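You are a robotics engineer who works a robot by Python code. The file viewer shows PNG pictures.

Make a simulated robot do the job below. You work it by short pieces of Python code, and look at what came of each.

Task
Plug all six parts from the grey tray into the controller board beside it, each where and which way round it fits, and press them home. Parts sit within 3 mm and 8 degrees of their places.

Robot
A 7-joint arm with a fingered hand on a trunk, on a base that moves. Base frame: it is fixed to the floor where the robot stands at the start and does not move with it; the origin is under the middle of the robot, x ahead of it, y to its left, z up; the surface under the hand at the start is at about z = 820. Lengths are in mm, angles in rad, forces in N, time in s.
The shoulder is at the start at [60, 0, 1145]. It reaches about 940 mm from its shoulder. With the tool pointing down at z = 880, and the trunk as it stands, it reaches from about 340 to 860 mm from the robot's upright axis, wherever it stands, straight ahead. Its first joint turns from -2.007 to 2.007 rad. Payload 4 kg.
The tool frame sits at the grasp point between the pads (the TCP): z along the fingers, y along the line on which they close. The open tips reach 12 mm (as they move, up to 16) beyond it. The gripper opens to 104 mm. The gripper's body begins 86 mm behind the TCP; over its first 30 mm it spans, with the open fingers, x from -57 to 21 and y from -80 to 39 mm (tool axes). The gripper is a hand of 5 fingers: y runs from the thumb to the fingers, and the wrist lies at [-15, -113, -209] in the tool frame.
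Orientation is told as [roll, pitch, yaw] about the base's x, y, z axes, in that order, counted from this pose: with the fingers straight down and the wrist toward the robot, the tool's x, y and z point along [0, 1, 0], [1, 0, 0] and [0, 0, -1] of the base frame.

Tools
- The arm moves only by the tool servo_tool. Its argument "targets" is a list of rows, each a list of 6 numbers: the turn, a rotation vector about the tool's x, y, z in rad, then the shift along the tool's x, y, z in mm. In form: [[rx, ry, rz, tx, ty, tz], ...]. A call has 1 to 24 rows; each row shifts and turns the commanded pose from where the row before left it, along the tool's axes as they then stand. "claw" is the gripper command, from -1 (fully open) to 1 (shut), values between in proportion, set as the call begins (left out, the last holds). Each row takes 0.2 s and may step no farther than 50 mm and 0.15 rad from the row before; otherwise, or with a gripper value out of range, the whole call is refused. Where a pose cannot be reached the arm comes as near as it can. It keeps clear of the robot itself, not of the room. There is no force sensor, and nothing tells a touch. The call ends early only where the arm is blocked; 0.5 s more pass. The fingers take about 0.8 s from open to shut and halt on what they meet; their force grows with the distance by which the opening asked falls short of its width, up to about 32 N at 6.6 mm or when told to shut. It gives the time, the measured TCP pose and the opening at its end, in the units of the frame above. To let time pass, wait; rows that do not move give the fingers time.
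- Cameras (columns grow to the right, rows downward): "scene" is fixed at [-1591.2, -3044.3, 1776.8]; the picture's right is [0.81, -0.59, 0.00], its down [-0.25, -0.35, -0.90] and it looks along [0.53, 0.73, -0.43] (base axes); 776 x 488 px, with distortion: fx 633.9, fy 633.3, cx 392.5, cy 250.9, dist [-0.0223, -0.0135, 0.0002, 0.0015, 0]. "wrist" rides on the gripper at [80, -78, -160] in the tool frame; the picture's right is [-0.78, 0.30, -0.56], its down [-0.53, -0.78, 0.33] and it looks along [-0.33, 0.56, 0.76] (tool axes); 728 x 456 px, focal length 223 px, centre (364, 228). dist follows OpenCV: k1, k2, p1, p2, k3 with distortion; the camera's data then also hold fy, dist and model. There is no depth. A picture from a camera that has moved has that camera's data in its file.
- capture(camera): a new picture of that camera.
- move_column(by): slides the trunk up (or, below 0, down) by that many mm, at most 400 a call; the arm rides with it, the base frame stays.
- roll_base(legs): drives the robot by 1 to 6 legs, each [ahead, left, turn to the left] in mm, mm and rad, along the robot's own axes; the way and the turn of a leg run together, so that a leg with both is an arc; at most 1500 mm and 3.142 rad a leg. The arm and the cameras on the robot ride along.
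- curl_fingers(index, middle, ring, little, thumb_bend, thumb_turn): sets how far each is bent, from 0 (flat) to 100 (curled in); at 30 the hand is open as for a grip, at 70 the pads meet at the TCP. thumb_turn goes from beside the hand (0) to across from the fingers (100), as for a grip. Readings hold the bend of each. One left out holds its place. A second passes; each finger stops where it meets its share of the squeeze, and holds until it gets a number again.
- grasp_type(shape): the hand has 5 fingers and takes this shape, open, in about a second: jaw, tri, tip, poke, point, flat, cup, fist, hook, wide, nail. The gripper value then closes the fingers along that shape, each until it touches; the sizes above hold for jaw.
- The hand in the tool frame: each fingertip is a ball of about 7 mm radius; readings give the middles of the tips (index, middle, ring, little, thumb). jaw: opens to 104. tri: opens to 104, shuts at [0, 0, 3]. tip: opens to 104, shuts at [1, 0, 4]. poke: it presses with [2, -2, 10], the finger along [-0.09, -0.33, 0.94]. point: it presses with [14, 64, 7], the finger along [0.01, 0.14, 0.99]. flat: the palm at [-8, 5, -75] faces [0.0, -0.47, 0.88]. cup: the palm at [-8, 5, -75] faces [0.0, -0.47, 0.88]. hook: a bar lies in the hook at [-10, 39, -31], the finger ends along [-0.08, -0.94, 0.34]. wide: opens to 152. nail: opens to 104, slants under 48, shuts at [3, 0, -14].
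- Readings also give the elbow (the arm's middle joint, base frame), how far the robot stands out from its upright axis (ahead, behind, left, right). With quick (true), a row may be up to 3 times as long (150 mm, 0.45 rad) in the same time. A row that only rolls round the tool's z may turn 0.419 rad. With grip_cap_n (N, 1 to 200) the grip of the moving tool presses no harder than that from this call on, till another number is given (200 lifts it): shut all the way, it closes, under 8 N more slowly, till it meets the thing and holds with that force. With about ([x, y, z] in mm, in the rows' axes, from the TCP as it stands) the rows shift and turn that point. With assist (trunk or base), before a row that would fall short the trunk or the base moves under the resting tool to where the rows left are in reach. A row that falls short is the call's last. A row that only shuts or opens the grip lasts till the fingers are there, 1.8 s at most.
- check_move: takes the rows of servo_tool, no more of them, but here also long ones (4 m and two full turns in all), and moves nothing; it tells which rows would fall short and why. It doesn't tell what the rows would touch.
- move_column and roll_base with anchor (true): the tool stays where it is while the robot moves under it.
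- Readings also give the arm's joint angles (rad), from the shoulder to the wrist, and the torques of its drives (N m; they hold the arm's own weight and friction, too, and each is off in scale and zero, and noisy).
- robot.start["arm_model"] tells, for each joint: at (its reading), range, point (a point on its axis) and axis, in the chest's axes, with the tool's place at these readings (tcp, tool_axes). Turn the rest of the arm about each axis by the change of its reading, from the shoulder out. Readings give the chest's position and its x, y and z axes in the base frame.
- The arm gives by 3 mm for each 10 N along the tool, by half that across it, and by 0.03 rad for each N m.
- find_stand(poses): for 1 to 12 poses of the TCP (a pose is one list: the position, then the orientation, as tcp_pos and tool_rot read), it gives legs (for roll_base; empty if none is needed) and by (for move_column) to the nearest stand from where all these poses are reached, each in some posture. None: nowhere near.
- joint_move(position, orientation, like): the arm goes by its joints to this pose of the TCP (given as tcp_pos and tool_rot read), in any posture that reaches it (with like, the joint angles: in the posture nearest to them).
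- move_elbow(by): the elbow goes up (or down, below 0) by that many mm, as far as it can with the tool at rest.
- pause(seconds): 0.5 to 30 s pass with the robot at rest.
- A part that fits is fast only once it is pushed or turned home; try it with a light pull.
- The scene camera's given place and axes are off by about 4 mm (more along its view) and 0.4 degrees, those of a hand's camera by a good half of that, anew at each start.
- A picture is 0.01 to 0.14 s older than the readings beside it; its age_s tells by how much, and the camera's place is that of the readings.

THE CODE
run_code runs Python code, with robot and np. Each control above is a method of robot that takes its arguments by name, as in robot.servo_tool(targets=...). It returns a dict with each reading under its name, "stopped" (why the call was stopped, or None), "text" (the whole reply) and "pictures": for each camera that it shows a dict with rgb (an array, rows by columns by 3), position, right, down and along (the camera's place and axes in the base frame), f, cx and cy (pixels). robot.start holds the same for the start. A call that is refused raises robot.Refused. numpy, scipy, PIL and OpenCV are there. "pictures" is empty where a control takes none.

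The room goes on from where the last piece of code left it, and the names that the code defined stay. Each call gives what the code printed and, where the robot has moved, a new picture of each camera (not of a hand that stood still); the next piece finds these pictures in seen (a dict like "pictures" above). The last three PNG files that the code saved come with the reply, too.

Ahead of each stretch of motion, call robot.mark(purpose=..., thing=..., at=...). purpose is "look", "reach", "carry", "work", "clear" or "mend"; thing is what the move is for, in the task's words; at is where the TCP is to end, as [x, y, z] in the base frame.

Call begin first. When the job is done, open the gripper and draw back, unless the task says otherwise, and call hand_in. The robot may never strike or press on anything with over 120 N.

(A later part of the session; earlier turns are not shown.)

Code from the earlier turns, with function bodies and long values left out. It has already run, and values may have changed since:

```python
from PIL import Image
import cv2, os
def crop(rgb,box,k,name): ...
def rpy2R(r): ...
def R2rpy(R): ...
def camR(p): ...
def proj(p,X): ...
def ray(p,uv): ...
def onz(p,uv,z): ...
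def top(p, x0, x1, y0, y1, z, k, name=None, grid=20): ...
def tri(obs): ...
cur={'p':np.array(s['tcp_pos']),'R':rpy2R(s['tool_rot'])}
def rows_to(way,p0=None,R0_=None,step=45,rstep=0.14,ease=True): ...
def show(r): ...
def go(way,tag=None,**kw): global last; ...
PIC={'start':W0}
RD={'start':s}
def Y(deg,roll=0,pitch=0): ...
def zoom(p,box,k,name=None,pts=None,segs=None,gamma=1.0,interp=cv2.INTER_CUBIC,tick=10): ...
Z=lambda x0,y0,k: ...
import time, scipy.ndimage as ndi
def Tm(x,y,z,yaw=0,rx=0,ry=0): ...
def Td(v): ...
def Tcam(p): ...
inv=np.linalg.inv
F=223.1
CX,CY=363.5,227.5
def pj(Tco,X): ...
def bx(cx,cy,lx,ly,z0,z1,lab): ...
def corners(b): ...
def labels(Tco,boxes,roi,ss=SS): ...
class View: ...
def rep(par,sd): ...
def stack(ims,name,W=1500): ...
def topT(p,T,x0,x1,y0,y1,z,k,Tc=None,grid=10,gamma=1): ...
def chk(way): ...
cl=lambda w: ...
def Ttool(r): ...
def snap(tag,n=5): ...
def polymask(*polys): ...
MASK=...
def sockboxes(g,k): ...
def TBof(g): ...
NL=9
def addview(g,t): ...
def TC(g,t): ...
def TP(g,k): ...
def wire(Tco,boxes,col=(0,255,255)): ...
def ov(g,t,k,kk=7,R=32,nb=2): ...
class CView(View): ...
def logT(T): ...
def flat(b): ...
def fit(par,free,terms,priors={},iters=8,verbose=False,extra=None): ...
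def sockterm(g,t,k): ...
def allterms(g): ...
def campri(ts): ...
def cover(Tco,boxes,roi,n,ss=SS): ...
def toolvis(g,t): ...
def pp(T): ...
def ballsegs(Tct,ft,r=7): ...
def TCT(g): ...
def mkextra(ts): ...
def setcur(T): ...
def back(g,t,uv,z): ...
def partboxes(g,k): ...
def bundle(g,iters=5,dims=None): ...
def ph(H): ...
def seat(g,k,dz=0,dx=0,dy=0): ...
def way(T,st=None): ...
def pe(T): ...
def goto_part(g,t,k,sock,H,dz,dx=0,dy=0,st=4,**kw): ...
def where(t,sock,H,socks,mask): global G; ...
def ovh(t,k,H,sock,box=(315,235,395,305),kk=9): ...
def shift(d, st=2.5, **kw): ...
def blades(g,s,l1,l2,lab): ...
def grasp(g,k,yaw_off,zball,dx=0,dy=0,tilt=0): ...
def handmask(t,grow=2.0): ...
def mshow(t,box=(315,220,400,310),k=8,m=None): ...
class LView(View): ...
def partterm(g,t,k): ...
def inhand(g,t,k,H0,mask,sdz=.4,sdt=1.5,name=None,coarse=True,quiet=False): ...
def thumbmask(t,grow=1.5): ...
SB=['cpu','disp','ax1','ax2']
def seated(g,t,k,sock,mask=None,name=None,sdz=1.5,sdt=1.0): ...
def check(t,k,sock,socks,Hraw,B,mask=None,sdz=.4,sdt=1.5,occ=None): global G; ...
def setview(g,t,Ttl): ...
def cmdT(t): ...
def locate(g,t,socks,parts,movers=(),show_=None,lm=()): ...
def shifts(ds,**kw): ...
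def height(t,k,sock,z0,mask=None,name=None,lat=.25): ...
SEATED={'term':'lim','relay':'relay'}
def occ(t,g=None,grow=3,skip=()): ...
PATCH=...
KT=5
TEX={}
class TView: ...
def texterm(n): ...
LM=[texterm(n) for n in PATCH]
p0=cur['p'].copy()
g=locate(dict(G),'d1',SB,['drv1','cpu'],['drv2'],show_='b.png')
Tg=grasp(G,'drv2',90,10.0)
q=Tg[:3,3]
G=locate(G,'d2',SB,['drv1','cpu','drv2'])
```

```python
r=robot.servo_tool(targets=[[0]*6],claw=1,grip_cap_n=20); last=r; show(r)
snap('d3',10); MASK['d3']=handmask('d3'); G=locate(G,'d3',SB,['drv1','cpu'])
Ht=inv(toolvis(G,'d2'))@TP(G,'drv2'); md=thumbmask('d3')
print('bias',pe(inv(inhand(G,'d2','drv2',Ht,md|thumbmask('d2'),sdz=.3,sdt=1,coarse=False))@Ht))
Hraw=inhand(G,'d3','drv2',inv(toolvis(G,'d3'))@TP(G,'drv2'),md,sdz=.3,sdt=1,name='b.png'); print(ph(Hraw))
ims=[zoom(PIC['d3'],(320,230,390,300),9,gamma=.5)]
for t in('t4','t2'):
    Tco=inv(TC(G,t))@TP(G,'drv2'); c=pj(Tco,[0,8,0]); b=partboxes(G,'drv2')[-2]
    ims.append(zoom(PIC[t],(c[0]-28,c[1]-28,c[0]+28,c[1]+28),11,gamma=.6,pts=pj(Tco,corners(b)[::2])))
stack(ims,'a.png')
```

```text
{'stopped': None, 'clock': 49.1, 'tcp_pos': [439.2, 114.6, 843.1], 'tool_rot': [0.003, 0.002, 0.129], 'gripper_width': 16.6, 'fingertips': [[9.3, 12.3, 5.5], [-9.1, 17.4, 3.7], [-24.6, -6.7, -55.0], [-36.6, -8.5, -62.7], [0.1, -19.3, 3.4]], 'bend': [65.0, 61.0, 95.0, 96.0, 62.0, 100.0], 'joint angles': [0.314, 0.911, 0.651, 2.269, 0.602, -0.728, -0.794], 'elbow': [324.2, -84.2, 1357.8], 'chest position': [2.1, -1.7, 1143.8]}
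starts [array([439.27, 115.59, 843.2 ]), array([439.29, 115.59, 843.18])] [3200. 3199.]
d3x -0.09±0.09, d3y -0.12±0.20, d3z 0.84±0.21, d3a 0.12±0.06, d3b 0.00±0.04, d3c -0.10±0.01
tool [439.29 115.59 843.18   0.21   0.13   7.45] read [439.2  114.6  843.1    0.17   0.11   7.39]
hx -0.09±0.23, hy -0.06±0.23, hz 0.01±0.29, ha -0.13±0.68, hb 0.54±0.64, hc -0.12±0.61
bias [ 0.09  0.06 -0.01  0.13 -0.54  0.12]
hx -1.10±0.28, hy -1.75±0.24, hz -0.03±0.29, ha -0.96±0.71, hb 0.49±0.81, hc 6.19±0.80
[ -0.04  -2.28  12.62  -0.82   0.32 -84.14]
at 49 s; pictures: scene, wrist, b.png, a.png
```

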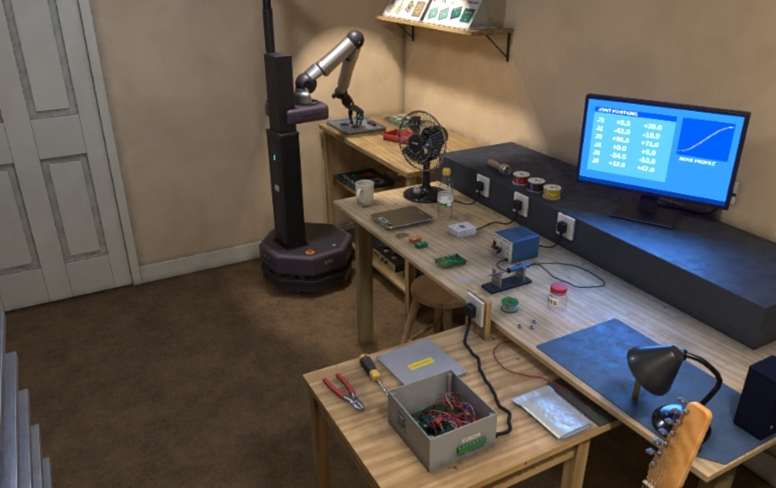

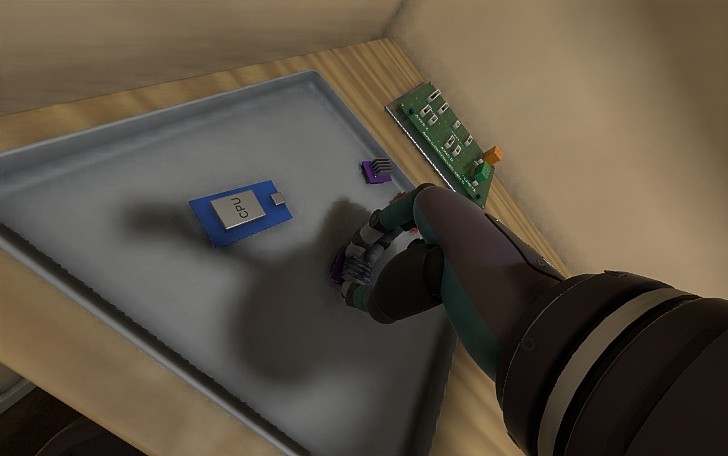

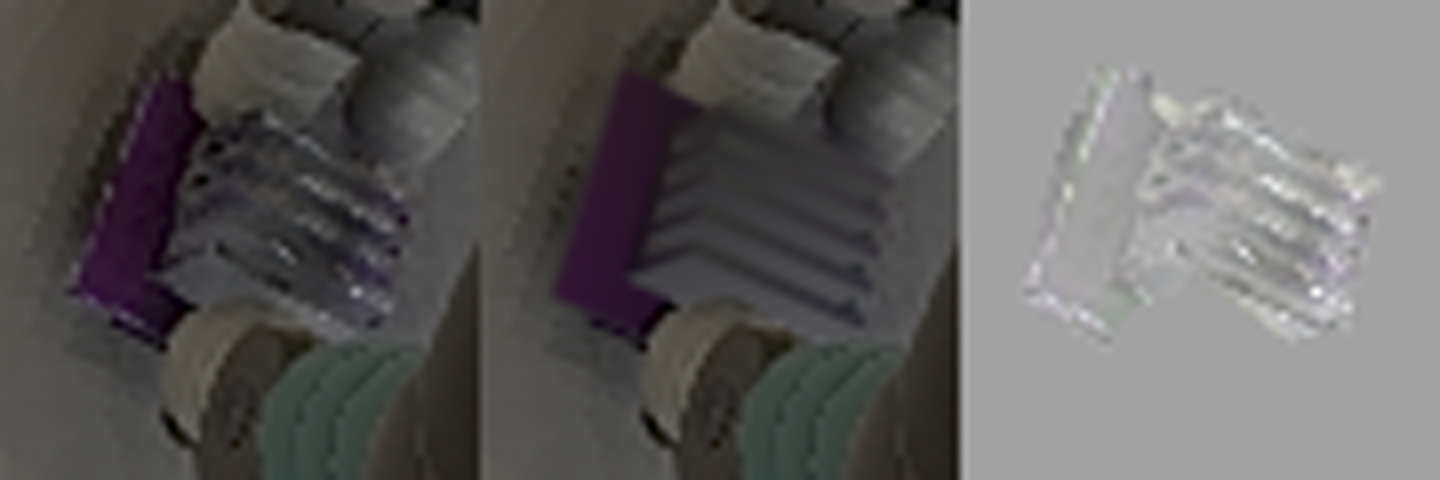

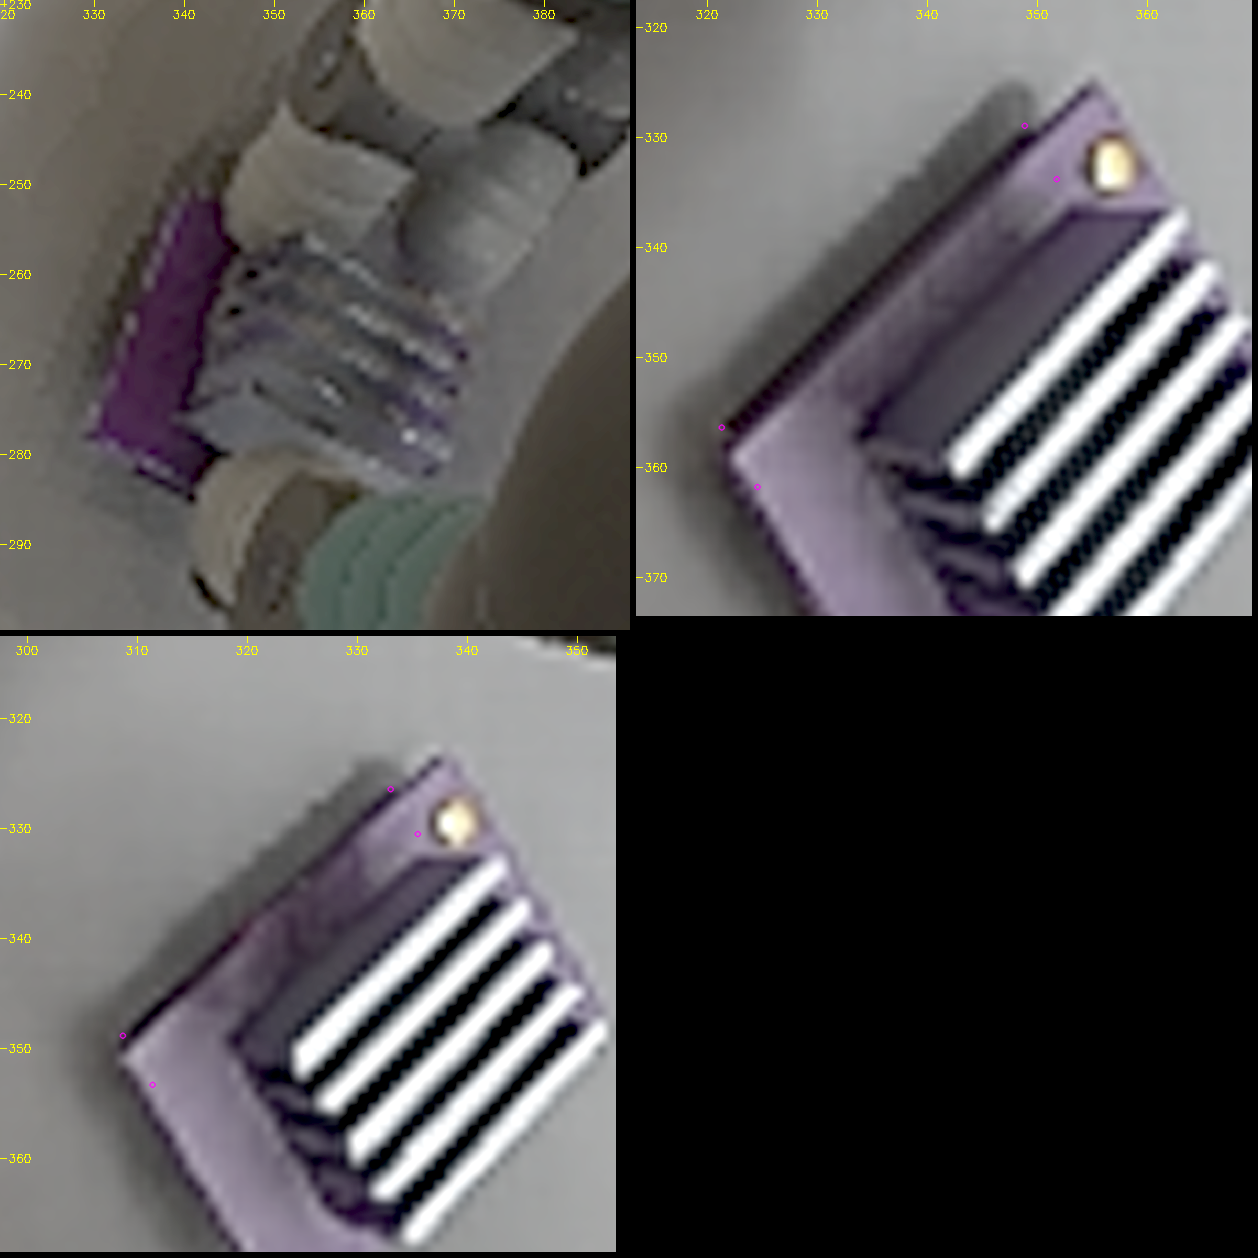

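```python
r=robot.servo_tool(targets=[[0]*6]*3); last=r; show(r)
snap('d4',10); MASK['d4']=handmask('d4'); G=locate(G,'d4',SB,['drv1','cpu']); md=thumbmask('d4')
Hraw=inhand(G,'d4','drv2',Hraw,md,sdz=.3,sdt=1.5,name='b.png'); print(ph(Hraw))
stack([zoom(PIC[t],(320,230,390,300),9,gamma=.5) for t in('d3','d4')],'a.png')
```

```text
{'stopped': None, 'clock': 50.3, 'tcp_pos': [439.2, 114.5, 843.4], 'tool_rot': [0.003, 0.002, 0.129], 'gripper_width': 12.2, 'fingertips': [[10.0, 8.3, 4.4], [-8.3, 13.1, 2.5], [-25.1, -6.9, -62.5], [-35.6, -6.6, -67.7], [-2.4, -16.0, 2.0]], 'bend': [68.0, 67.0, 100.0, 100.0, 62.0, 100.0], 'joint angles': [0.314, 0.911, 0.653, 2.269, 0.6, -0.728, -0.792], 'elbow': [322.2, -86.8, 1360.0], 'chest position': [2.1, -1.7, 1143.8]}
starts [array([439.32, 115.51, 843.45]), array([439.34, 115.51, 843.45])] [3156. 3160.]
d4x -0.19±0.09, d4y 0.00±0.20, d4z 0.84±0.21, d4a 0.11±0.06, d4b -0.00±0.04, d4c -0.10±0.01
tool [439.32 115.51 843.45   0.25   0.11   7.43] read [439.2  114.5  843.4    0.17   0.11   7.39]
hx 1.28±0.27, hy -0.71±0.23, hz -0.04±0.29, ha -2.07±0.72, hb -0.04±0.88, hc 4.93±0.60
[ -1.39  -2.86  12.66  -2.86   0.44 -79.21]
at 50 s; pictures: scene, wrist, b.png, a.png
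```

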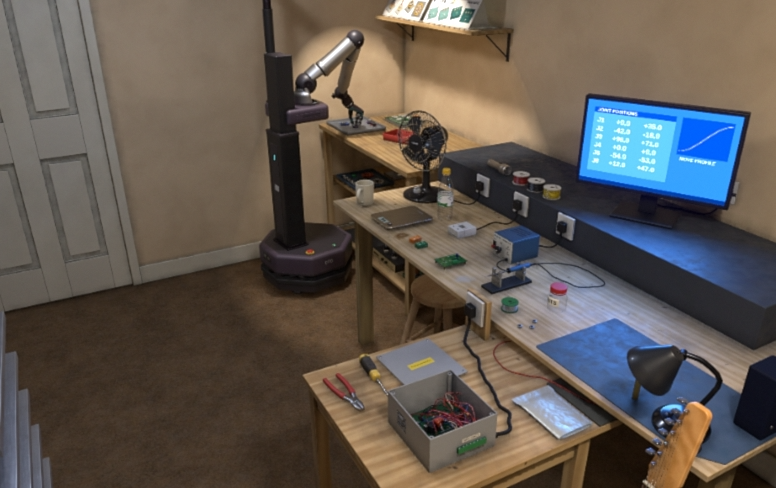

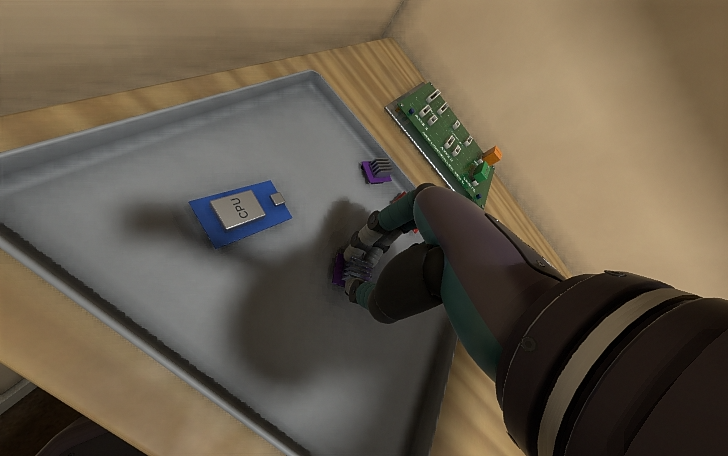

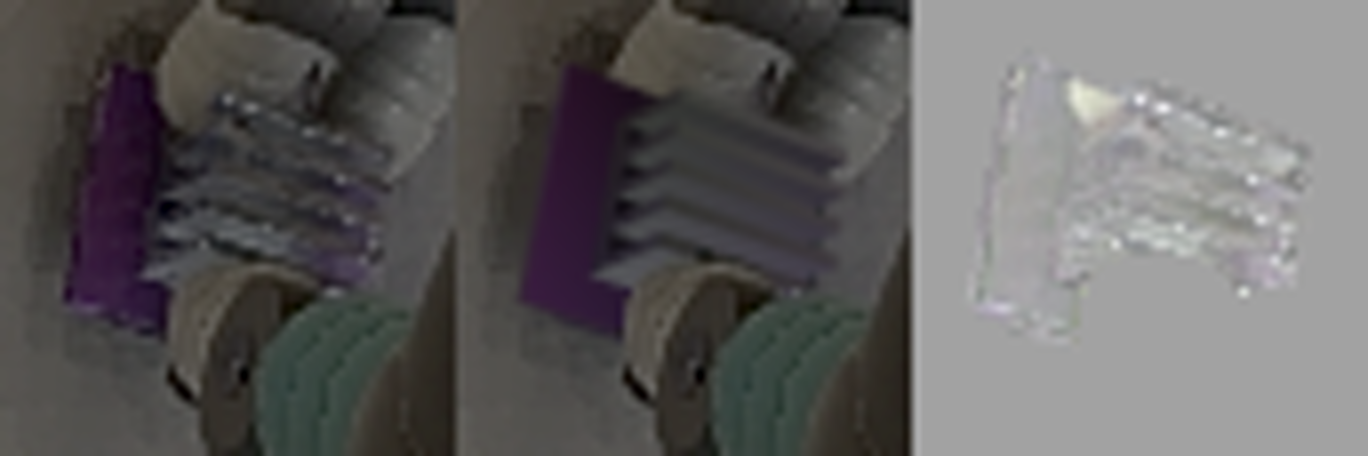

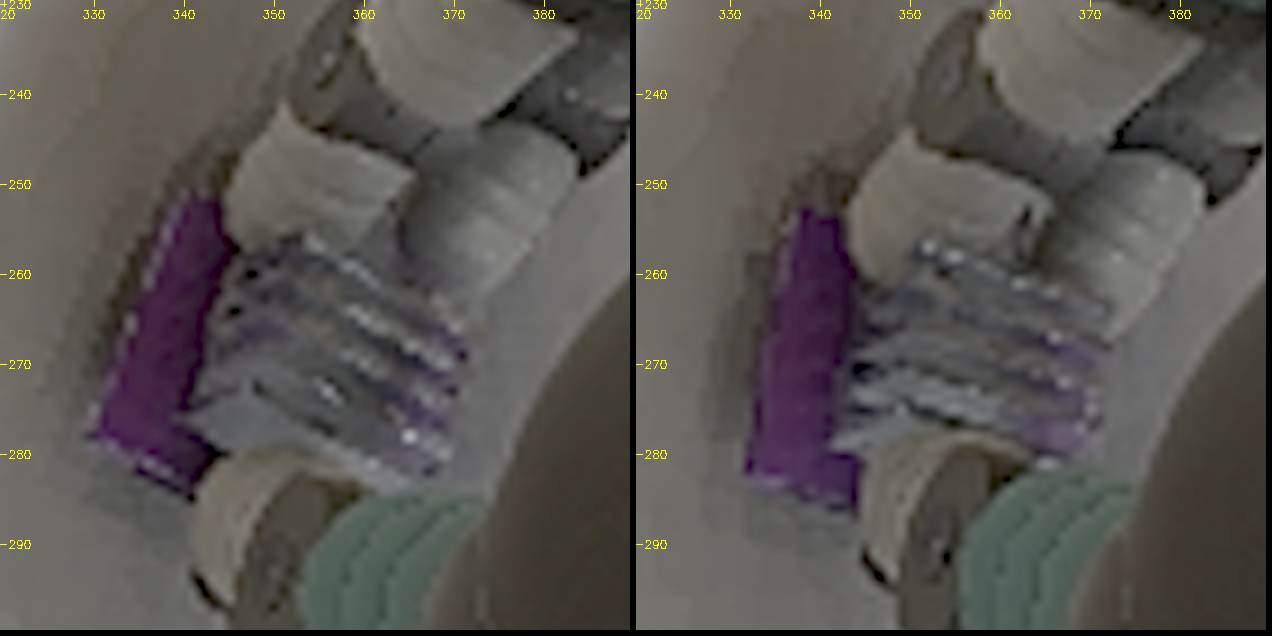

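```python
def hull(Tco,boxes): return polymask(cv2.convexHull(pj(Tco,np.concatenate([corners(b) for b in boxes])).astype(np.float32))[:,0])
def gripmask(t,k,H):
    B_=partboxes(G,k); tall=B_[3:8] if k[:3]=='drv' else B_[1:2]; Tco=TCT(G)@H
    return thumbmask(t)|(handmask(t,1.0)&ndi.binary_dilation(hull(Tco,B_[:1]),iterations=2)&~ndi.binary_erosion(hull(Tco,tall)))
Hraw=inhand(G,'d4','drv2',Hraw,gripmask('d4','drv2',Hraw),sdz=.3,sdt=1.5,coarse=False); print(ph(Hraw))
Hflat=inv(toolvis(G,'d4'))@TP(G,'drv2')
def level(H,T,w=1.0):
    """take out part of the tilt that the fit found; T: tool pose"""
    W=T@H; e=pe(W); return inv(T)@Tm(*e[:3],e[5],e[3]*(1-w),e[4]*(1-w))
H=level(Hraw,toolvis(G,'d4'),0.5)
Tg=seat(G,'ax1',13)@inv(H); print(pp(Tg))
setcur(toolvis(G,'d4')); p0=cur['p'].copy(); q=Tg[:3,3]
W=[(p0+[0,0,12],cur['R'],6),(p0+[5,0,36],cur['R'],15),(p0+[35,1,54],Y(14),30),(q+[-30,-1,26],Y(pp(Tg)[5]-5),35),(q+[-4,0,11],Tg[:3,:3],20),way(Tg,6)]
print(robot.check_move(targets=rows_to(W)[0])['text'])
```

```text
hx -0.02±0.26, hy 0.07±0.24, hz -0.01±0.29, ha -0.03±0.80, hb 0.19±0.78, hc 0.27±0.58
[ -1.36  -2.79  12.67  -2.88   0.65 -78.96]
[741.66 128.23 871.21   0.08  -1.42  71.55]
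every row is in reach
fingertips at the last pose, as now bent (base frame): [[736.0, 138.0, 868.0], [755.0, 137.0, 870.0], [764.0, 111.0, 935.0], [774.0, 107.0, 940.0], [740.0, 111.0, 870.0]]
at 50 s; pictures: scene, wrist
```

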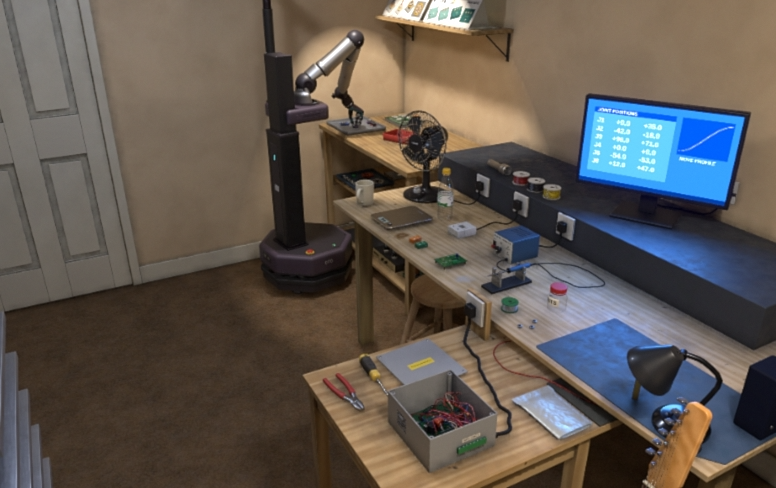

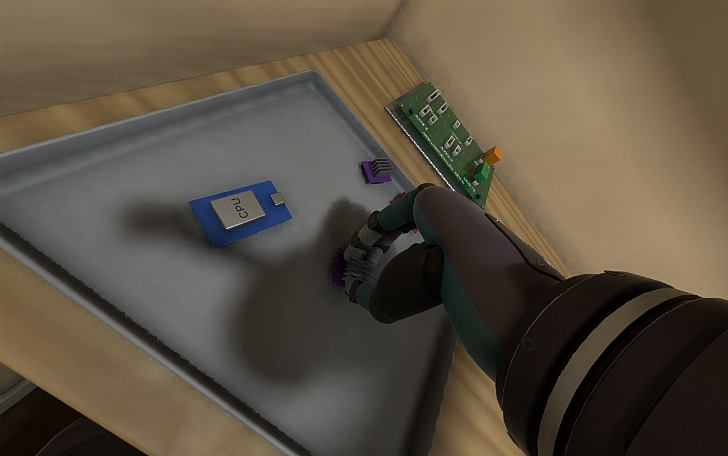

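```python
robot.mark(purpose='carry',thing='axis driver to the AXIS 1 sockets',at=(seat(G,'ax1',.7)@inv(H))[:3,3].tolist())
r=go(W)
def check(t,k,sock,socks,Hraw,B=np.eye(4),sdz=.3,sdt=1.5,n=8,fresh=True):
    global G
    if fresh: snap(t,n)
    addview(G,t)
    MASK[t]=handmask(t)|ndi.binary_dilation(hull(TCT(G)@Hraw,partboxes(G,k)),iterations=3)|occ(t,grow=4)
    G=locate(G,t,socks,[],lm=LM)
    Hr=Hraw
    for i in range(2): Hr=inhand(G,t,k,Hr,gripmask(t,k,Hr),sdz=sdz*.7,sdt=sdt*.7,coarse=False,name='b.png',quiet=i==0)
    Hh=Hr@B; print('in hand',ph(Hh)); E=inv(seat(G,sock))@toolvis(G,t)@Hh
    e=pe(E); print('PART IN SOCKET FRAME',e,'tips',(E@[0,0,-G['bh'],1])[:3])
    stack(ovh(t,k,Hh,sock,box=(310,230,395,310),kk=8),'a.png'); return Hr,e
Hraw,e=check('d5','drv2','ax1',['ax2','disp'],Hraw)
```

```text
{'stopped': None, 'clock': 54.3, 'tcp_pos': [743.2, 126.7, 871.6], 'tool_rot': [-0.005, -0.025, 1.25], 'gripper_width': 10.7, 'fingertips': [[6.4, 9.8, 4.0], [-9.2, 12.2, 2.7], [-25.1, -3.3, -66.7], [-37.2, -5.8, -70.6], [-0.7, -15.7, 1.3]], 'bend': [66.0, 68.0, 100.0, 100.0, 63.0, 100.0], 'joint angles': [0.124, 1.356, 0.421, 0.688, 0.29, 0.948, -1.471], 'elbow': [397.5, -44.9, 1220.1], 'chest position': [3.9, 0.2, 1145.5]}
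err [ 1.54 -1.53  0.39] [-1.88 -6.14  1.06]
starts [array([742.17, 127.69, 871.38]), array([742.17, 127.69, 871.38])] [5015. 5015.]
d5x 0.08±0.10, d5y -0.02±0.12, d5z 0.43±0.05, d5a 0.17±0.03, d5b 0.04±0.03, d5c 0.22±0.01
tool [742.17 127.69 871.38  -0.3   -1.38  71.76] read [743.2  126.7  871.6   -0.29  -1.43  71.62]
hx 0.05±0.18, hy 0.00±0.19, hz -0.01±0.21, ha -0.03±0.50, hb -0.39±0.70, hc -0.26±0.50
in hand [ -2.05  -2.42  12.72  -3.31  -0.63 -87.74]
PART IN SOCKET FRAME [ 1.42 -0.25 13.15 -1.94 -0.98 -8.6 ] tips [ 1.5  -0.49  6.43]
at 54 s; pictures: scene, wrist, b.png, a.png
```

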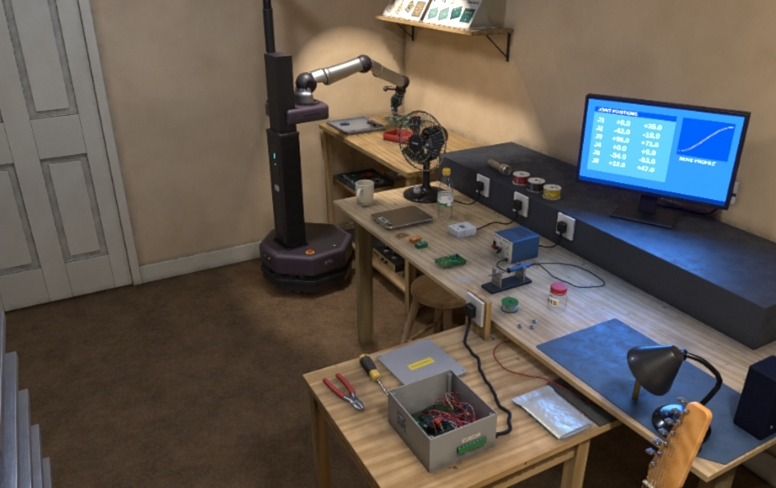

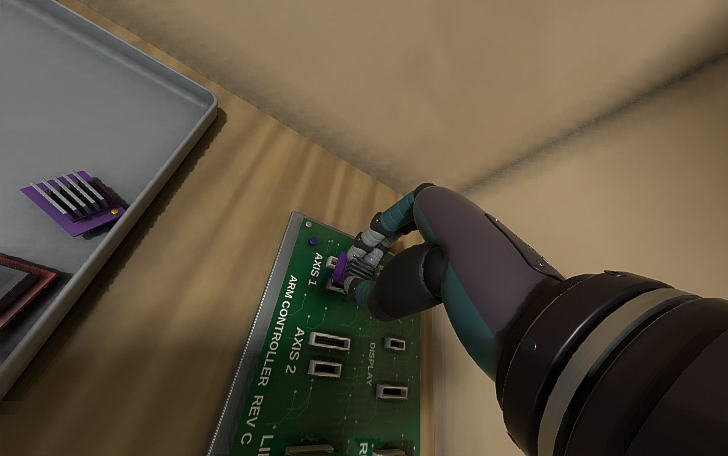

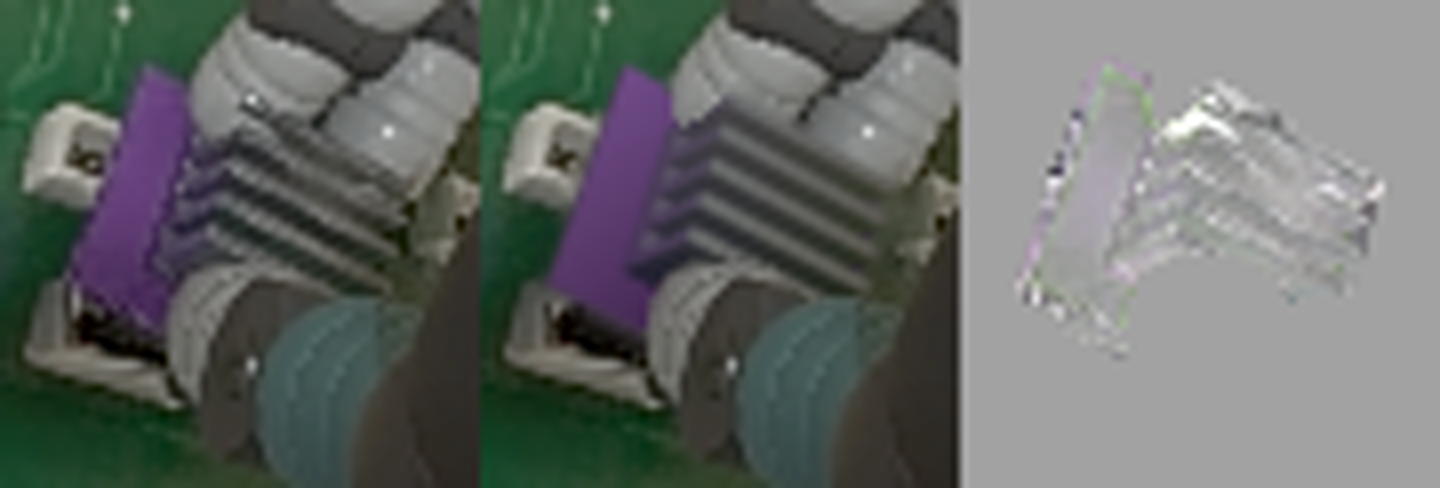

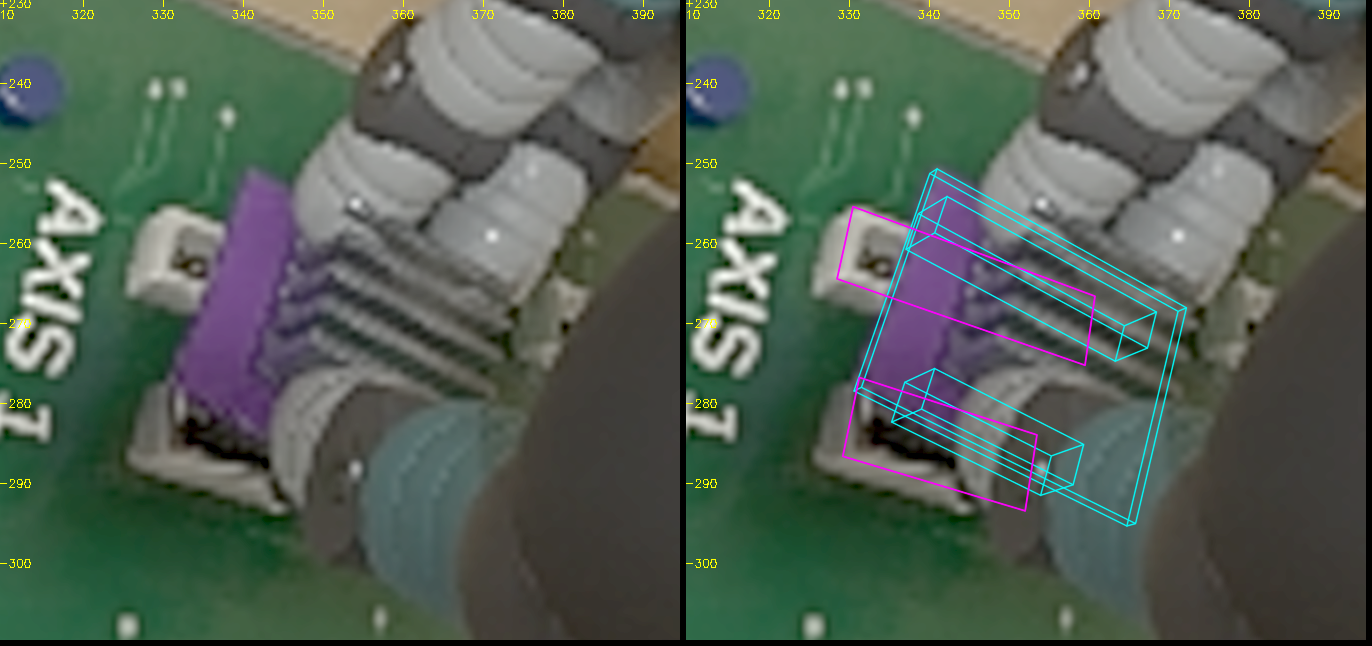

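```python
for sz,st_ in((.3,3),(1,3),(3,5)):
    Hx=inhand(G,'d5','drv2',Hraw,gripmask('d5','drv2',Hraw),sdz=sz,sdt=st_,coarse=False); print(ph(Hx),(Hx@[0,0,-6.7,1])[:3])
H0=Hraw@Tm(0,-0.5,0,0,3,0)
Hx=inhand(G,'d5','drv2',H0,gripmask('d5','drv2',Hraw),sdz=.3,sdt=3,coarse=False); print(ph(Hx),(Hx@[0,0,-6.7,1])[:3])
print(RD['d4']['fingertips'],RD['d5']['fingertips'])
```

```text
hx 0.07±0.21, hy 0.02±0.24, hz -0.01±0.29, ha 0.03±0.55, hb -0.50±0.87, hc -0.14±0.52
[ -2.12  -2.4   12.73  -3.27  -1.13 -87.85] [-2.27 -2.78 19.41]
hx 0.10±0.37, hy 0.05±0.49, hz -0.08±0.79, ha 0.01±0.57, hb -0.47±0.90, hc -0.16±0.54
[ -2.15  -2.37  12.8   -3.3   -1.1  -87.87] [-2.29 -2.75 19.49]
hx 0.13±0.52, hy 0.09±0.72, hz -0.15±1.18, ha 0.04±0.59, hb -0.47±0.94, hc -0.12±0.56
[ -2.18  -2.33  12.87  -3.27  -1.1  -87.83] [-2.33 -2.71 19.56]
hx -0.27±0.25, hy 0.04±0.24, hz -0.05±0.29, ha 2.11±0.72, hb 1.16±1.17, hc 0.47±0.59
[ -1.81  -2.89  12.74   1.79   0.53 -87.25] [-1.73 -2.68 19.43]
[[10.0, 8.3, 4.4], [-8.3, 13.1, 2.5], [-25.1, -6.9, -62.5], [-35.6, -6.6, -67.7], [-2.4, -16.0, 2.0]] [[6.4, 9.8, 4.0], [-9.2, 12.2, 2.7], [-25.1, -3.3, -66.7], [-37.2, -5.8, -70.6], [-0.7, -15.7, 1.3]]
at 54 s; pictures: none, as the robot has not moved
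```

```python
def cost(t,k,Hs,mask):
    V=LView(PIC[t],TCT(G)@Hs[0],partboxes(G,k),NL,mask); o=[]
    for h in Hs:
        V.res(TCT(G)@h,partboxes(G,k),refit=True); o.append(round(float(np.log1p(((V.y-V.pred)**2).sum(1)/60).sum())))
    return o
mg=gripmask('d5','drv2',Hraw)
Ha=inhand(G,'d5','drv2',Hraw,mg,sdz=.3,sdt=3,coarse=False); Hb=Hx
print(cost('d5','drv2',[Ha,Hb],mg),cost('d5','drv2',[Hb,Ha],mg))
def fins(H):
    o=[]
    for b in partboxes(G,'drv')[3:8]:
        c=corners(b); u=pj(TCT(G)@H,c); o+=[(u[1],u[3]),(u[1],u[5]),(u[3],u[7]),(u[5],u[7]),(u[0],u[1]),(u[2],u[3])]
    return o
stack([zoom(PIC['d5'],(328,245,380,290),14,gamma=.7,segs=sg) for sg in(None,fins(Ha),fins(Hb))],'a.png')
```

```text
hx 0.07±0.21, hy 0.02±0.24, hz -0.01±0.29, ha 0.03±0.55, hb -0.50±0.87, hc -0.14±0.52
[761, 910] [880, 733]
at 54 s; pictures: a.png
```

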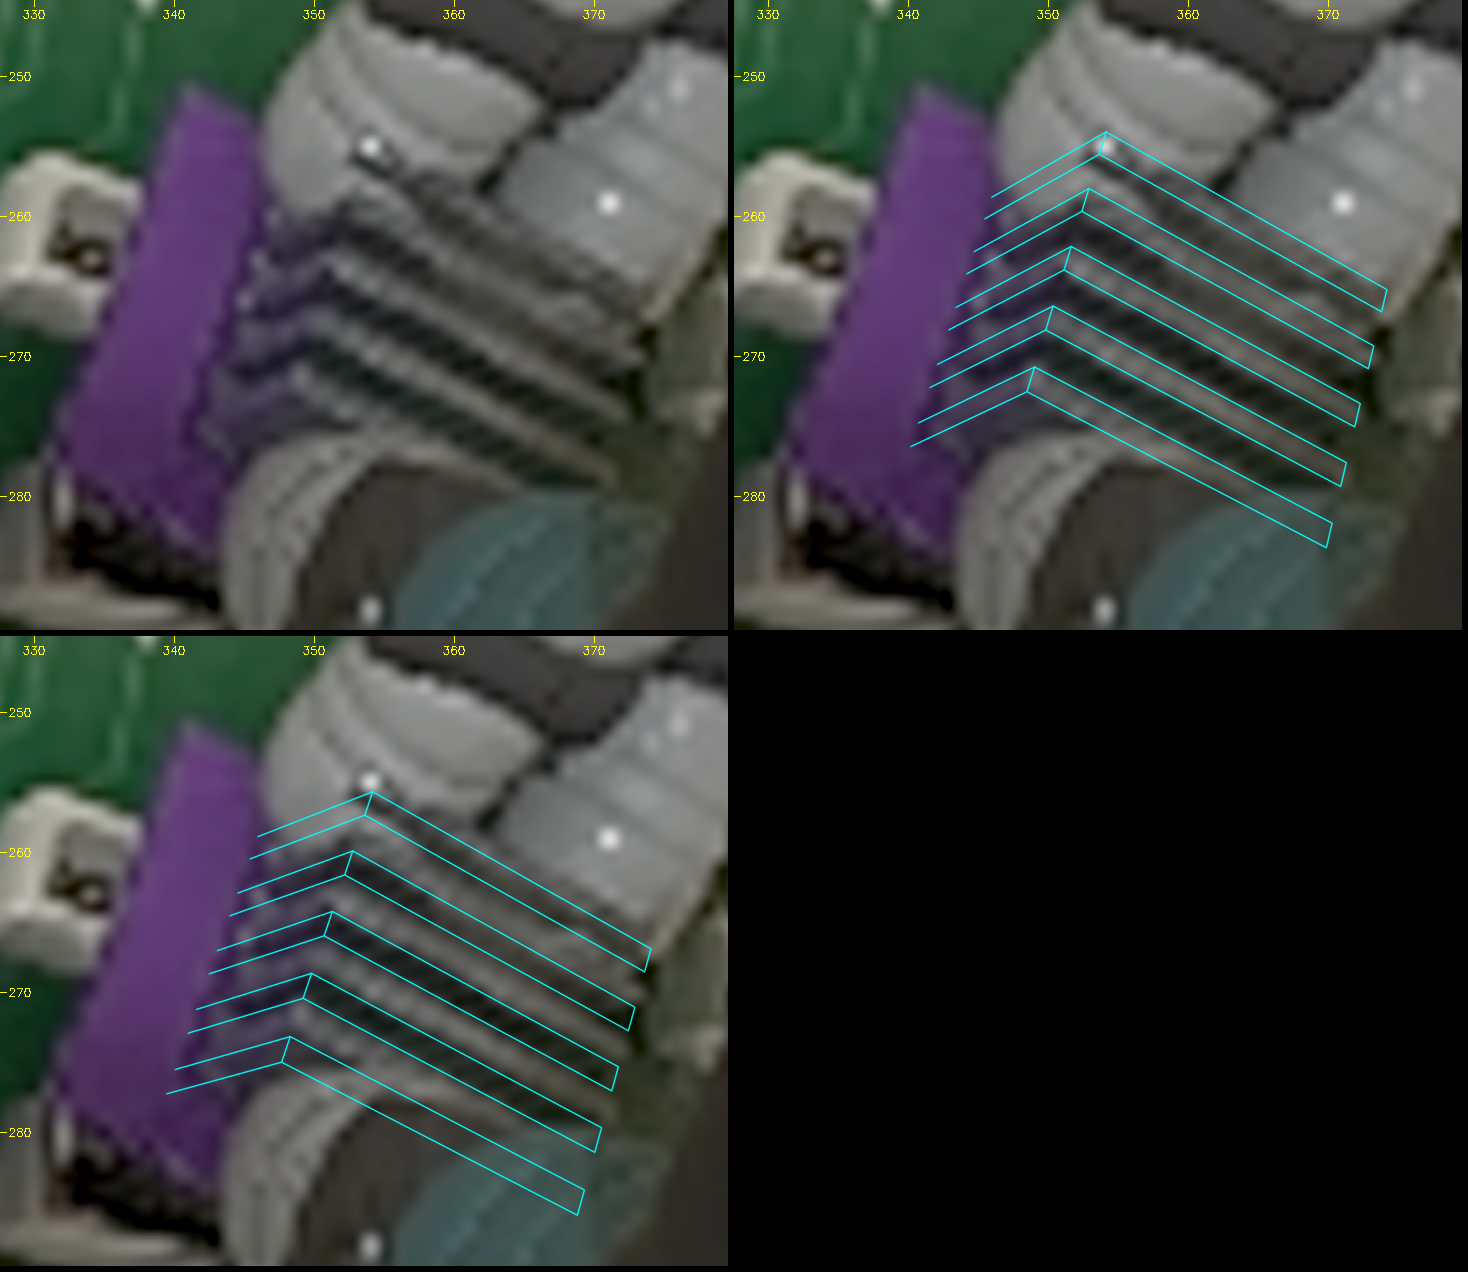

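```python
Hraw=Ha
setcur(toolvis(G,'d5')); Tg=seat(G,'ax1',8.6)@inv(Hraw); print(pp(Tg))
W=[(Tg[:3,3]+[0,0,2],Tg[:3,:3],2),way(Tg,2)]
print(robot.check_move(targets=rows_to(W+[(Tg[:3,3]+[0,0,-22],Tg[:3,:3],8)],rstep=.06)[0])['text'])
r=go(W,rstep=.06); print(r['joint torques'])
Hraw,e=check('d6','drv2','ax1',['ax2','disp'],Hraw)
```

```text
[740.61 127.41 866.96   1.25  -3.23  80.44]
every row is in reach
fingertips at the last pose, as now bent (base frame): [[736.0, 138.0, 841.0], [752.0, 137.0, 844.0], [766.0, 115.0, 911.0], [778.0, 110.0, 914.0], [740.0, 111.0, 843.0]]
{'stopped': None, 'clock': 55.5, 'tcp_pos': [741.2, 125.6, 867.2], 'tool_rot': [0.021, -0.054, 1.394], 'gripper_width': 10.8, 'fingertips': [[6.4, 9.8, 4.0], [-9.2, 12.2, 2.7], [-25.1, -3.3, -66.7], [-37.2, -5.8, -70.6], [-0.9, -15.7, 3.4]], 'bend': [66.0, 68.0, 100.0, 100.0, 63.0, 100.0], 'joint angles': [0.105, 1.461, 0.447, 0.483, 0.276, 1.157, -1.56], 'elbow': [406.2, -35.7, 1183.4], 'chest position': [4.0, 0.2, 1145.5]}
err [ 0.59 -1.81  0.24] [-2.49 -0.46 -9.99]
[-0.2, -34.2, 2.74, -5.67, 0.73, -0.22, 0.0]
starts [array([740.68, 127.2 , 867.51]), array([740.68, 127.21, 867.51])] [5092. 5094.]
d6x 0.93±0.10, d6y -0.31±0.12, d6z 0.42±0.05, d6a -0.01±0.03, d6b 0.03±0.03, d6c 0.15±0.01
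tool [740.68 127.2  867.51   1.18  -3.    80.05] read [741.2  125.6  867.2    1.2   -3.09  79.87]
hx 0.08±0.15, hy -0.09±0.16, hz 0.10±0.20, ha -0.14±0.43, hb -0.64±0.61, hc -0.20±0.42
in hand [ -2.42  -2.7   12.5   -3.64  -2.62 -86.78]
PART IN SOCKET FRAME [ 0.38 -0.58  9.36 -0.57 -1.6   0.59] tips [ 0.57 -0.64  2.64]
at 56 s; pictures: scene, wrist, b.png, a.png
```

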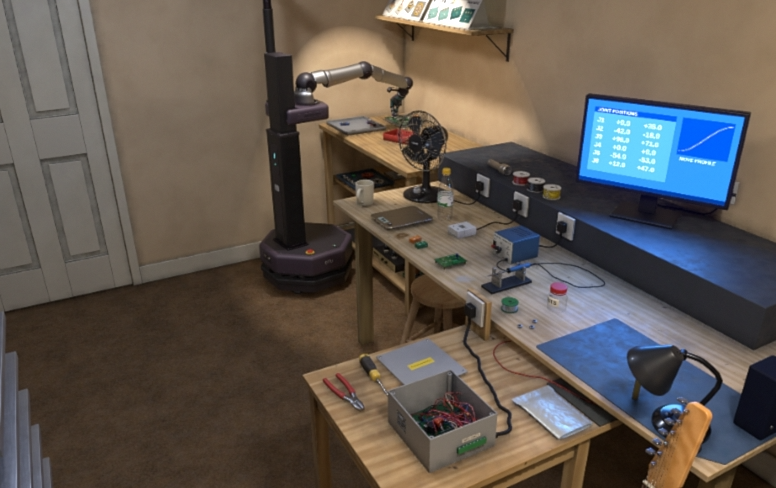

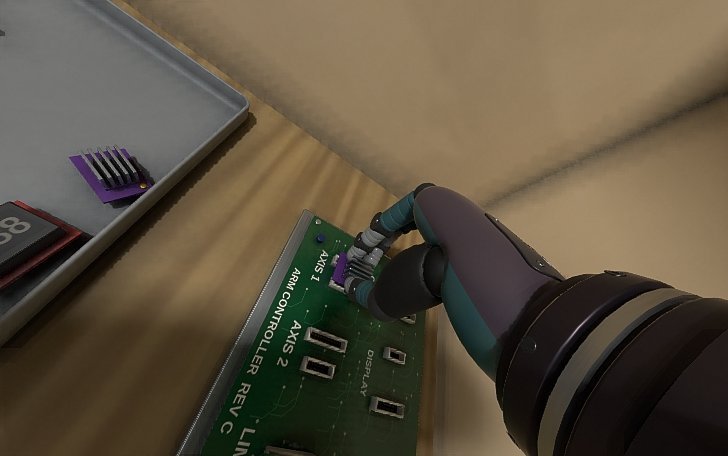

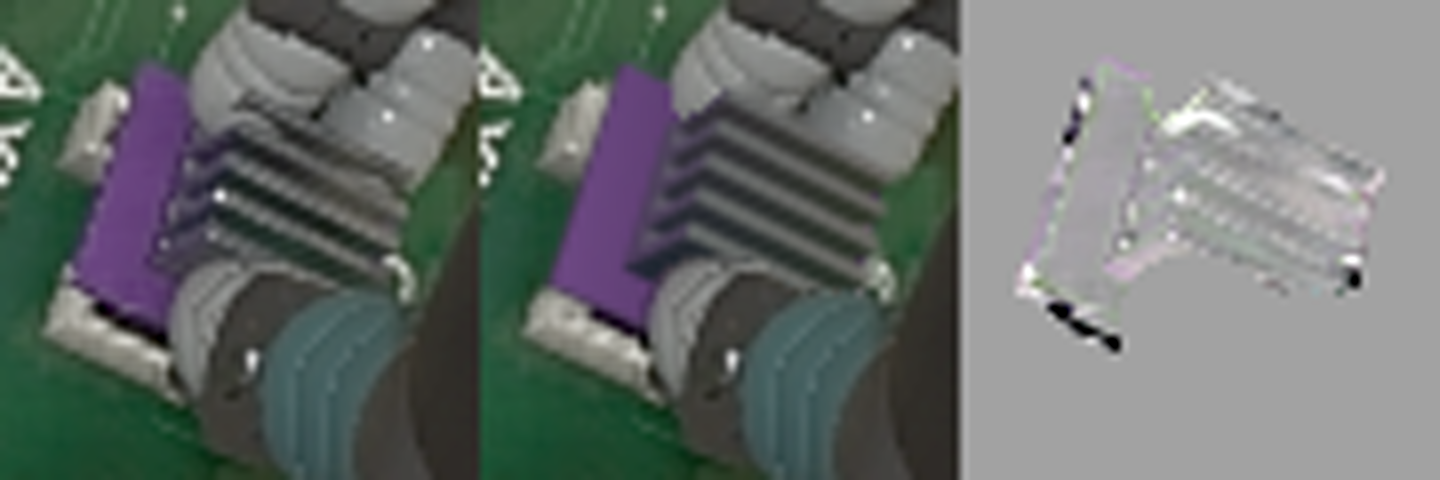

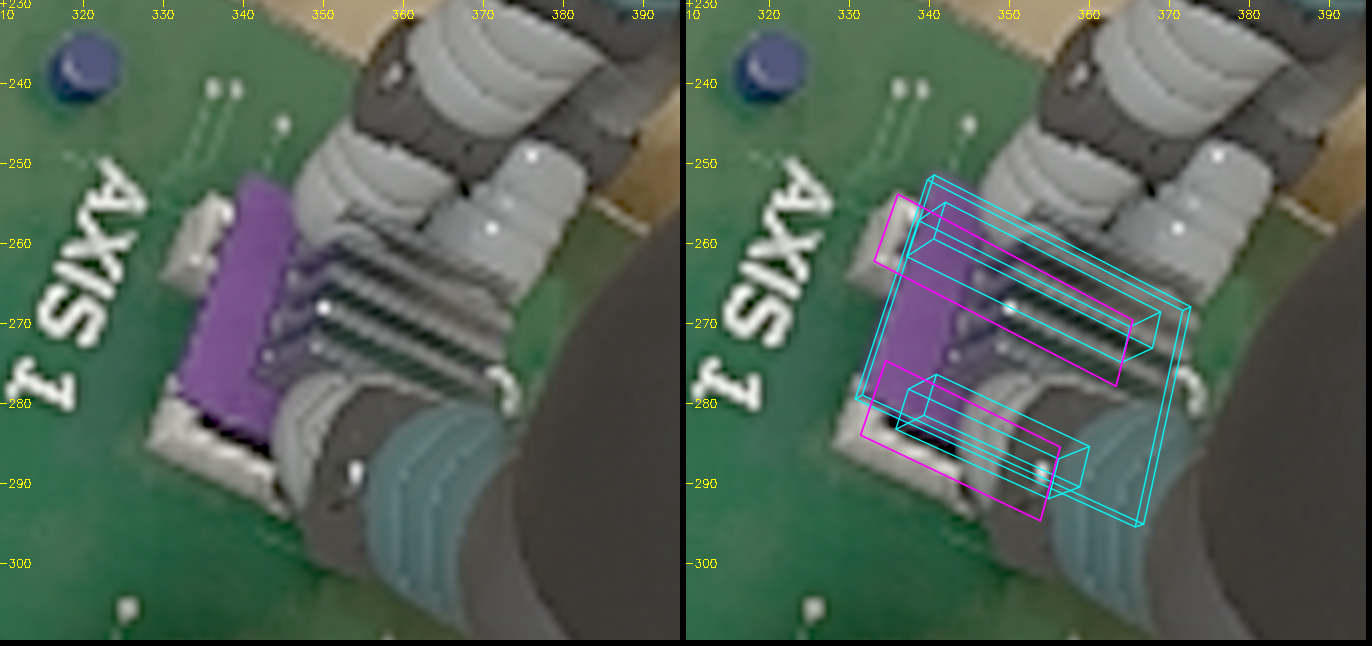

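```python
setcur(toolvis(G,'d6'))
robot.mark(purpose='work',thing='press the axis driver into the AXIS 1 sockets',at=(seat(G,'ax1',.7)@inv(Hraw))[:3,3].tolist())
r=shifts([(-0.45,0.7,-1.2),(0,0,-4.2,1.5)])
Hraw,e=check('d7','drv2','ax1',['ax2','disp'],Hraw)
```

```text
{'stopped': None, 'clock': 56.5, 'tcp_pos': [741.3, 126.9, 864.3], 'tool_rot': [0.021, -0.052, 1.392], 'gripper_width': 10.7, 'fingertips': [[5.4, 9.6, 4.8], [-9.2, 12.2, 2.7], [-25.1, -3.3, -66.7], [-37.2, -5.8, -70.6], [-1.2, -16.1, 2.9]], 'bend': [67.0, 68.0, 100.0, 100.0, 63.0, 100.0], 'joint angles': [0.101, 1.468, 0.447, 0.478, 0.276, 1.155, -1.56], 'elbow': [406.4, -37.9, 1181.5], 'chest position': [1.8, -0.4, 1146.2]}
err [ 0.98 -1.06  2.19] [-0.38  0.42 -5.14]
torques [-0.89, -29.41, 1.94, -5.1, 0.22, -0.68, -0.09]
starts [array([740.44, 127.75, 865.23]), array([740.44, 127.75, 865.23])] [4998. 4997.]
d7x 0.71±0.10, d7y -0.50±0.11, d7z 0.46±0.05, d7a 0.07±0.03, d7b 0.09±0.03, d7c 0.17±0.01
tool [740.44 127.75 865.23   1.18  -2.99  79.97] read [741.3  126.9  864.3    1.2   -2.98  79.76]
hx -0.02±0.15, hy 0.03±0.14, hz 0.05±0.20, ha 0.20±0.38, hb -0.04±0.59, hc 0.10±0.40
in hand [ -2.94  -2.79  12.37  -2.55  -2.79 -84.5 ]
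PART IN SOCKET FRAME [ 0.6  -0.19  7.2   0.55 -1.89  2.78] tips [ 0.81 -0.12  0.48]
at 57 s; pictures: scene, wrist, b.png, a.png
```

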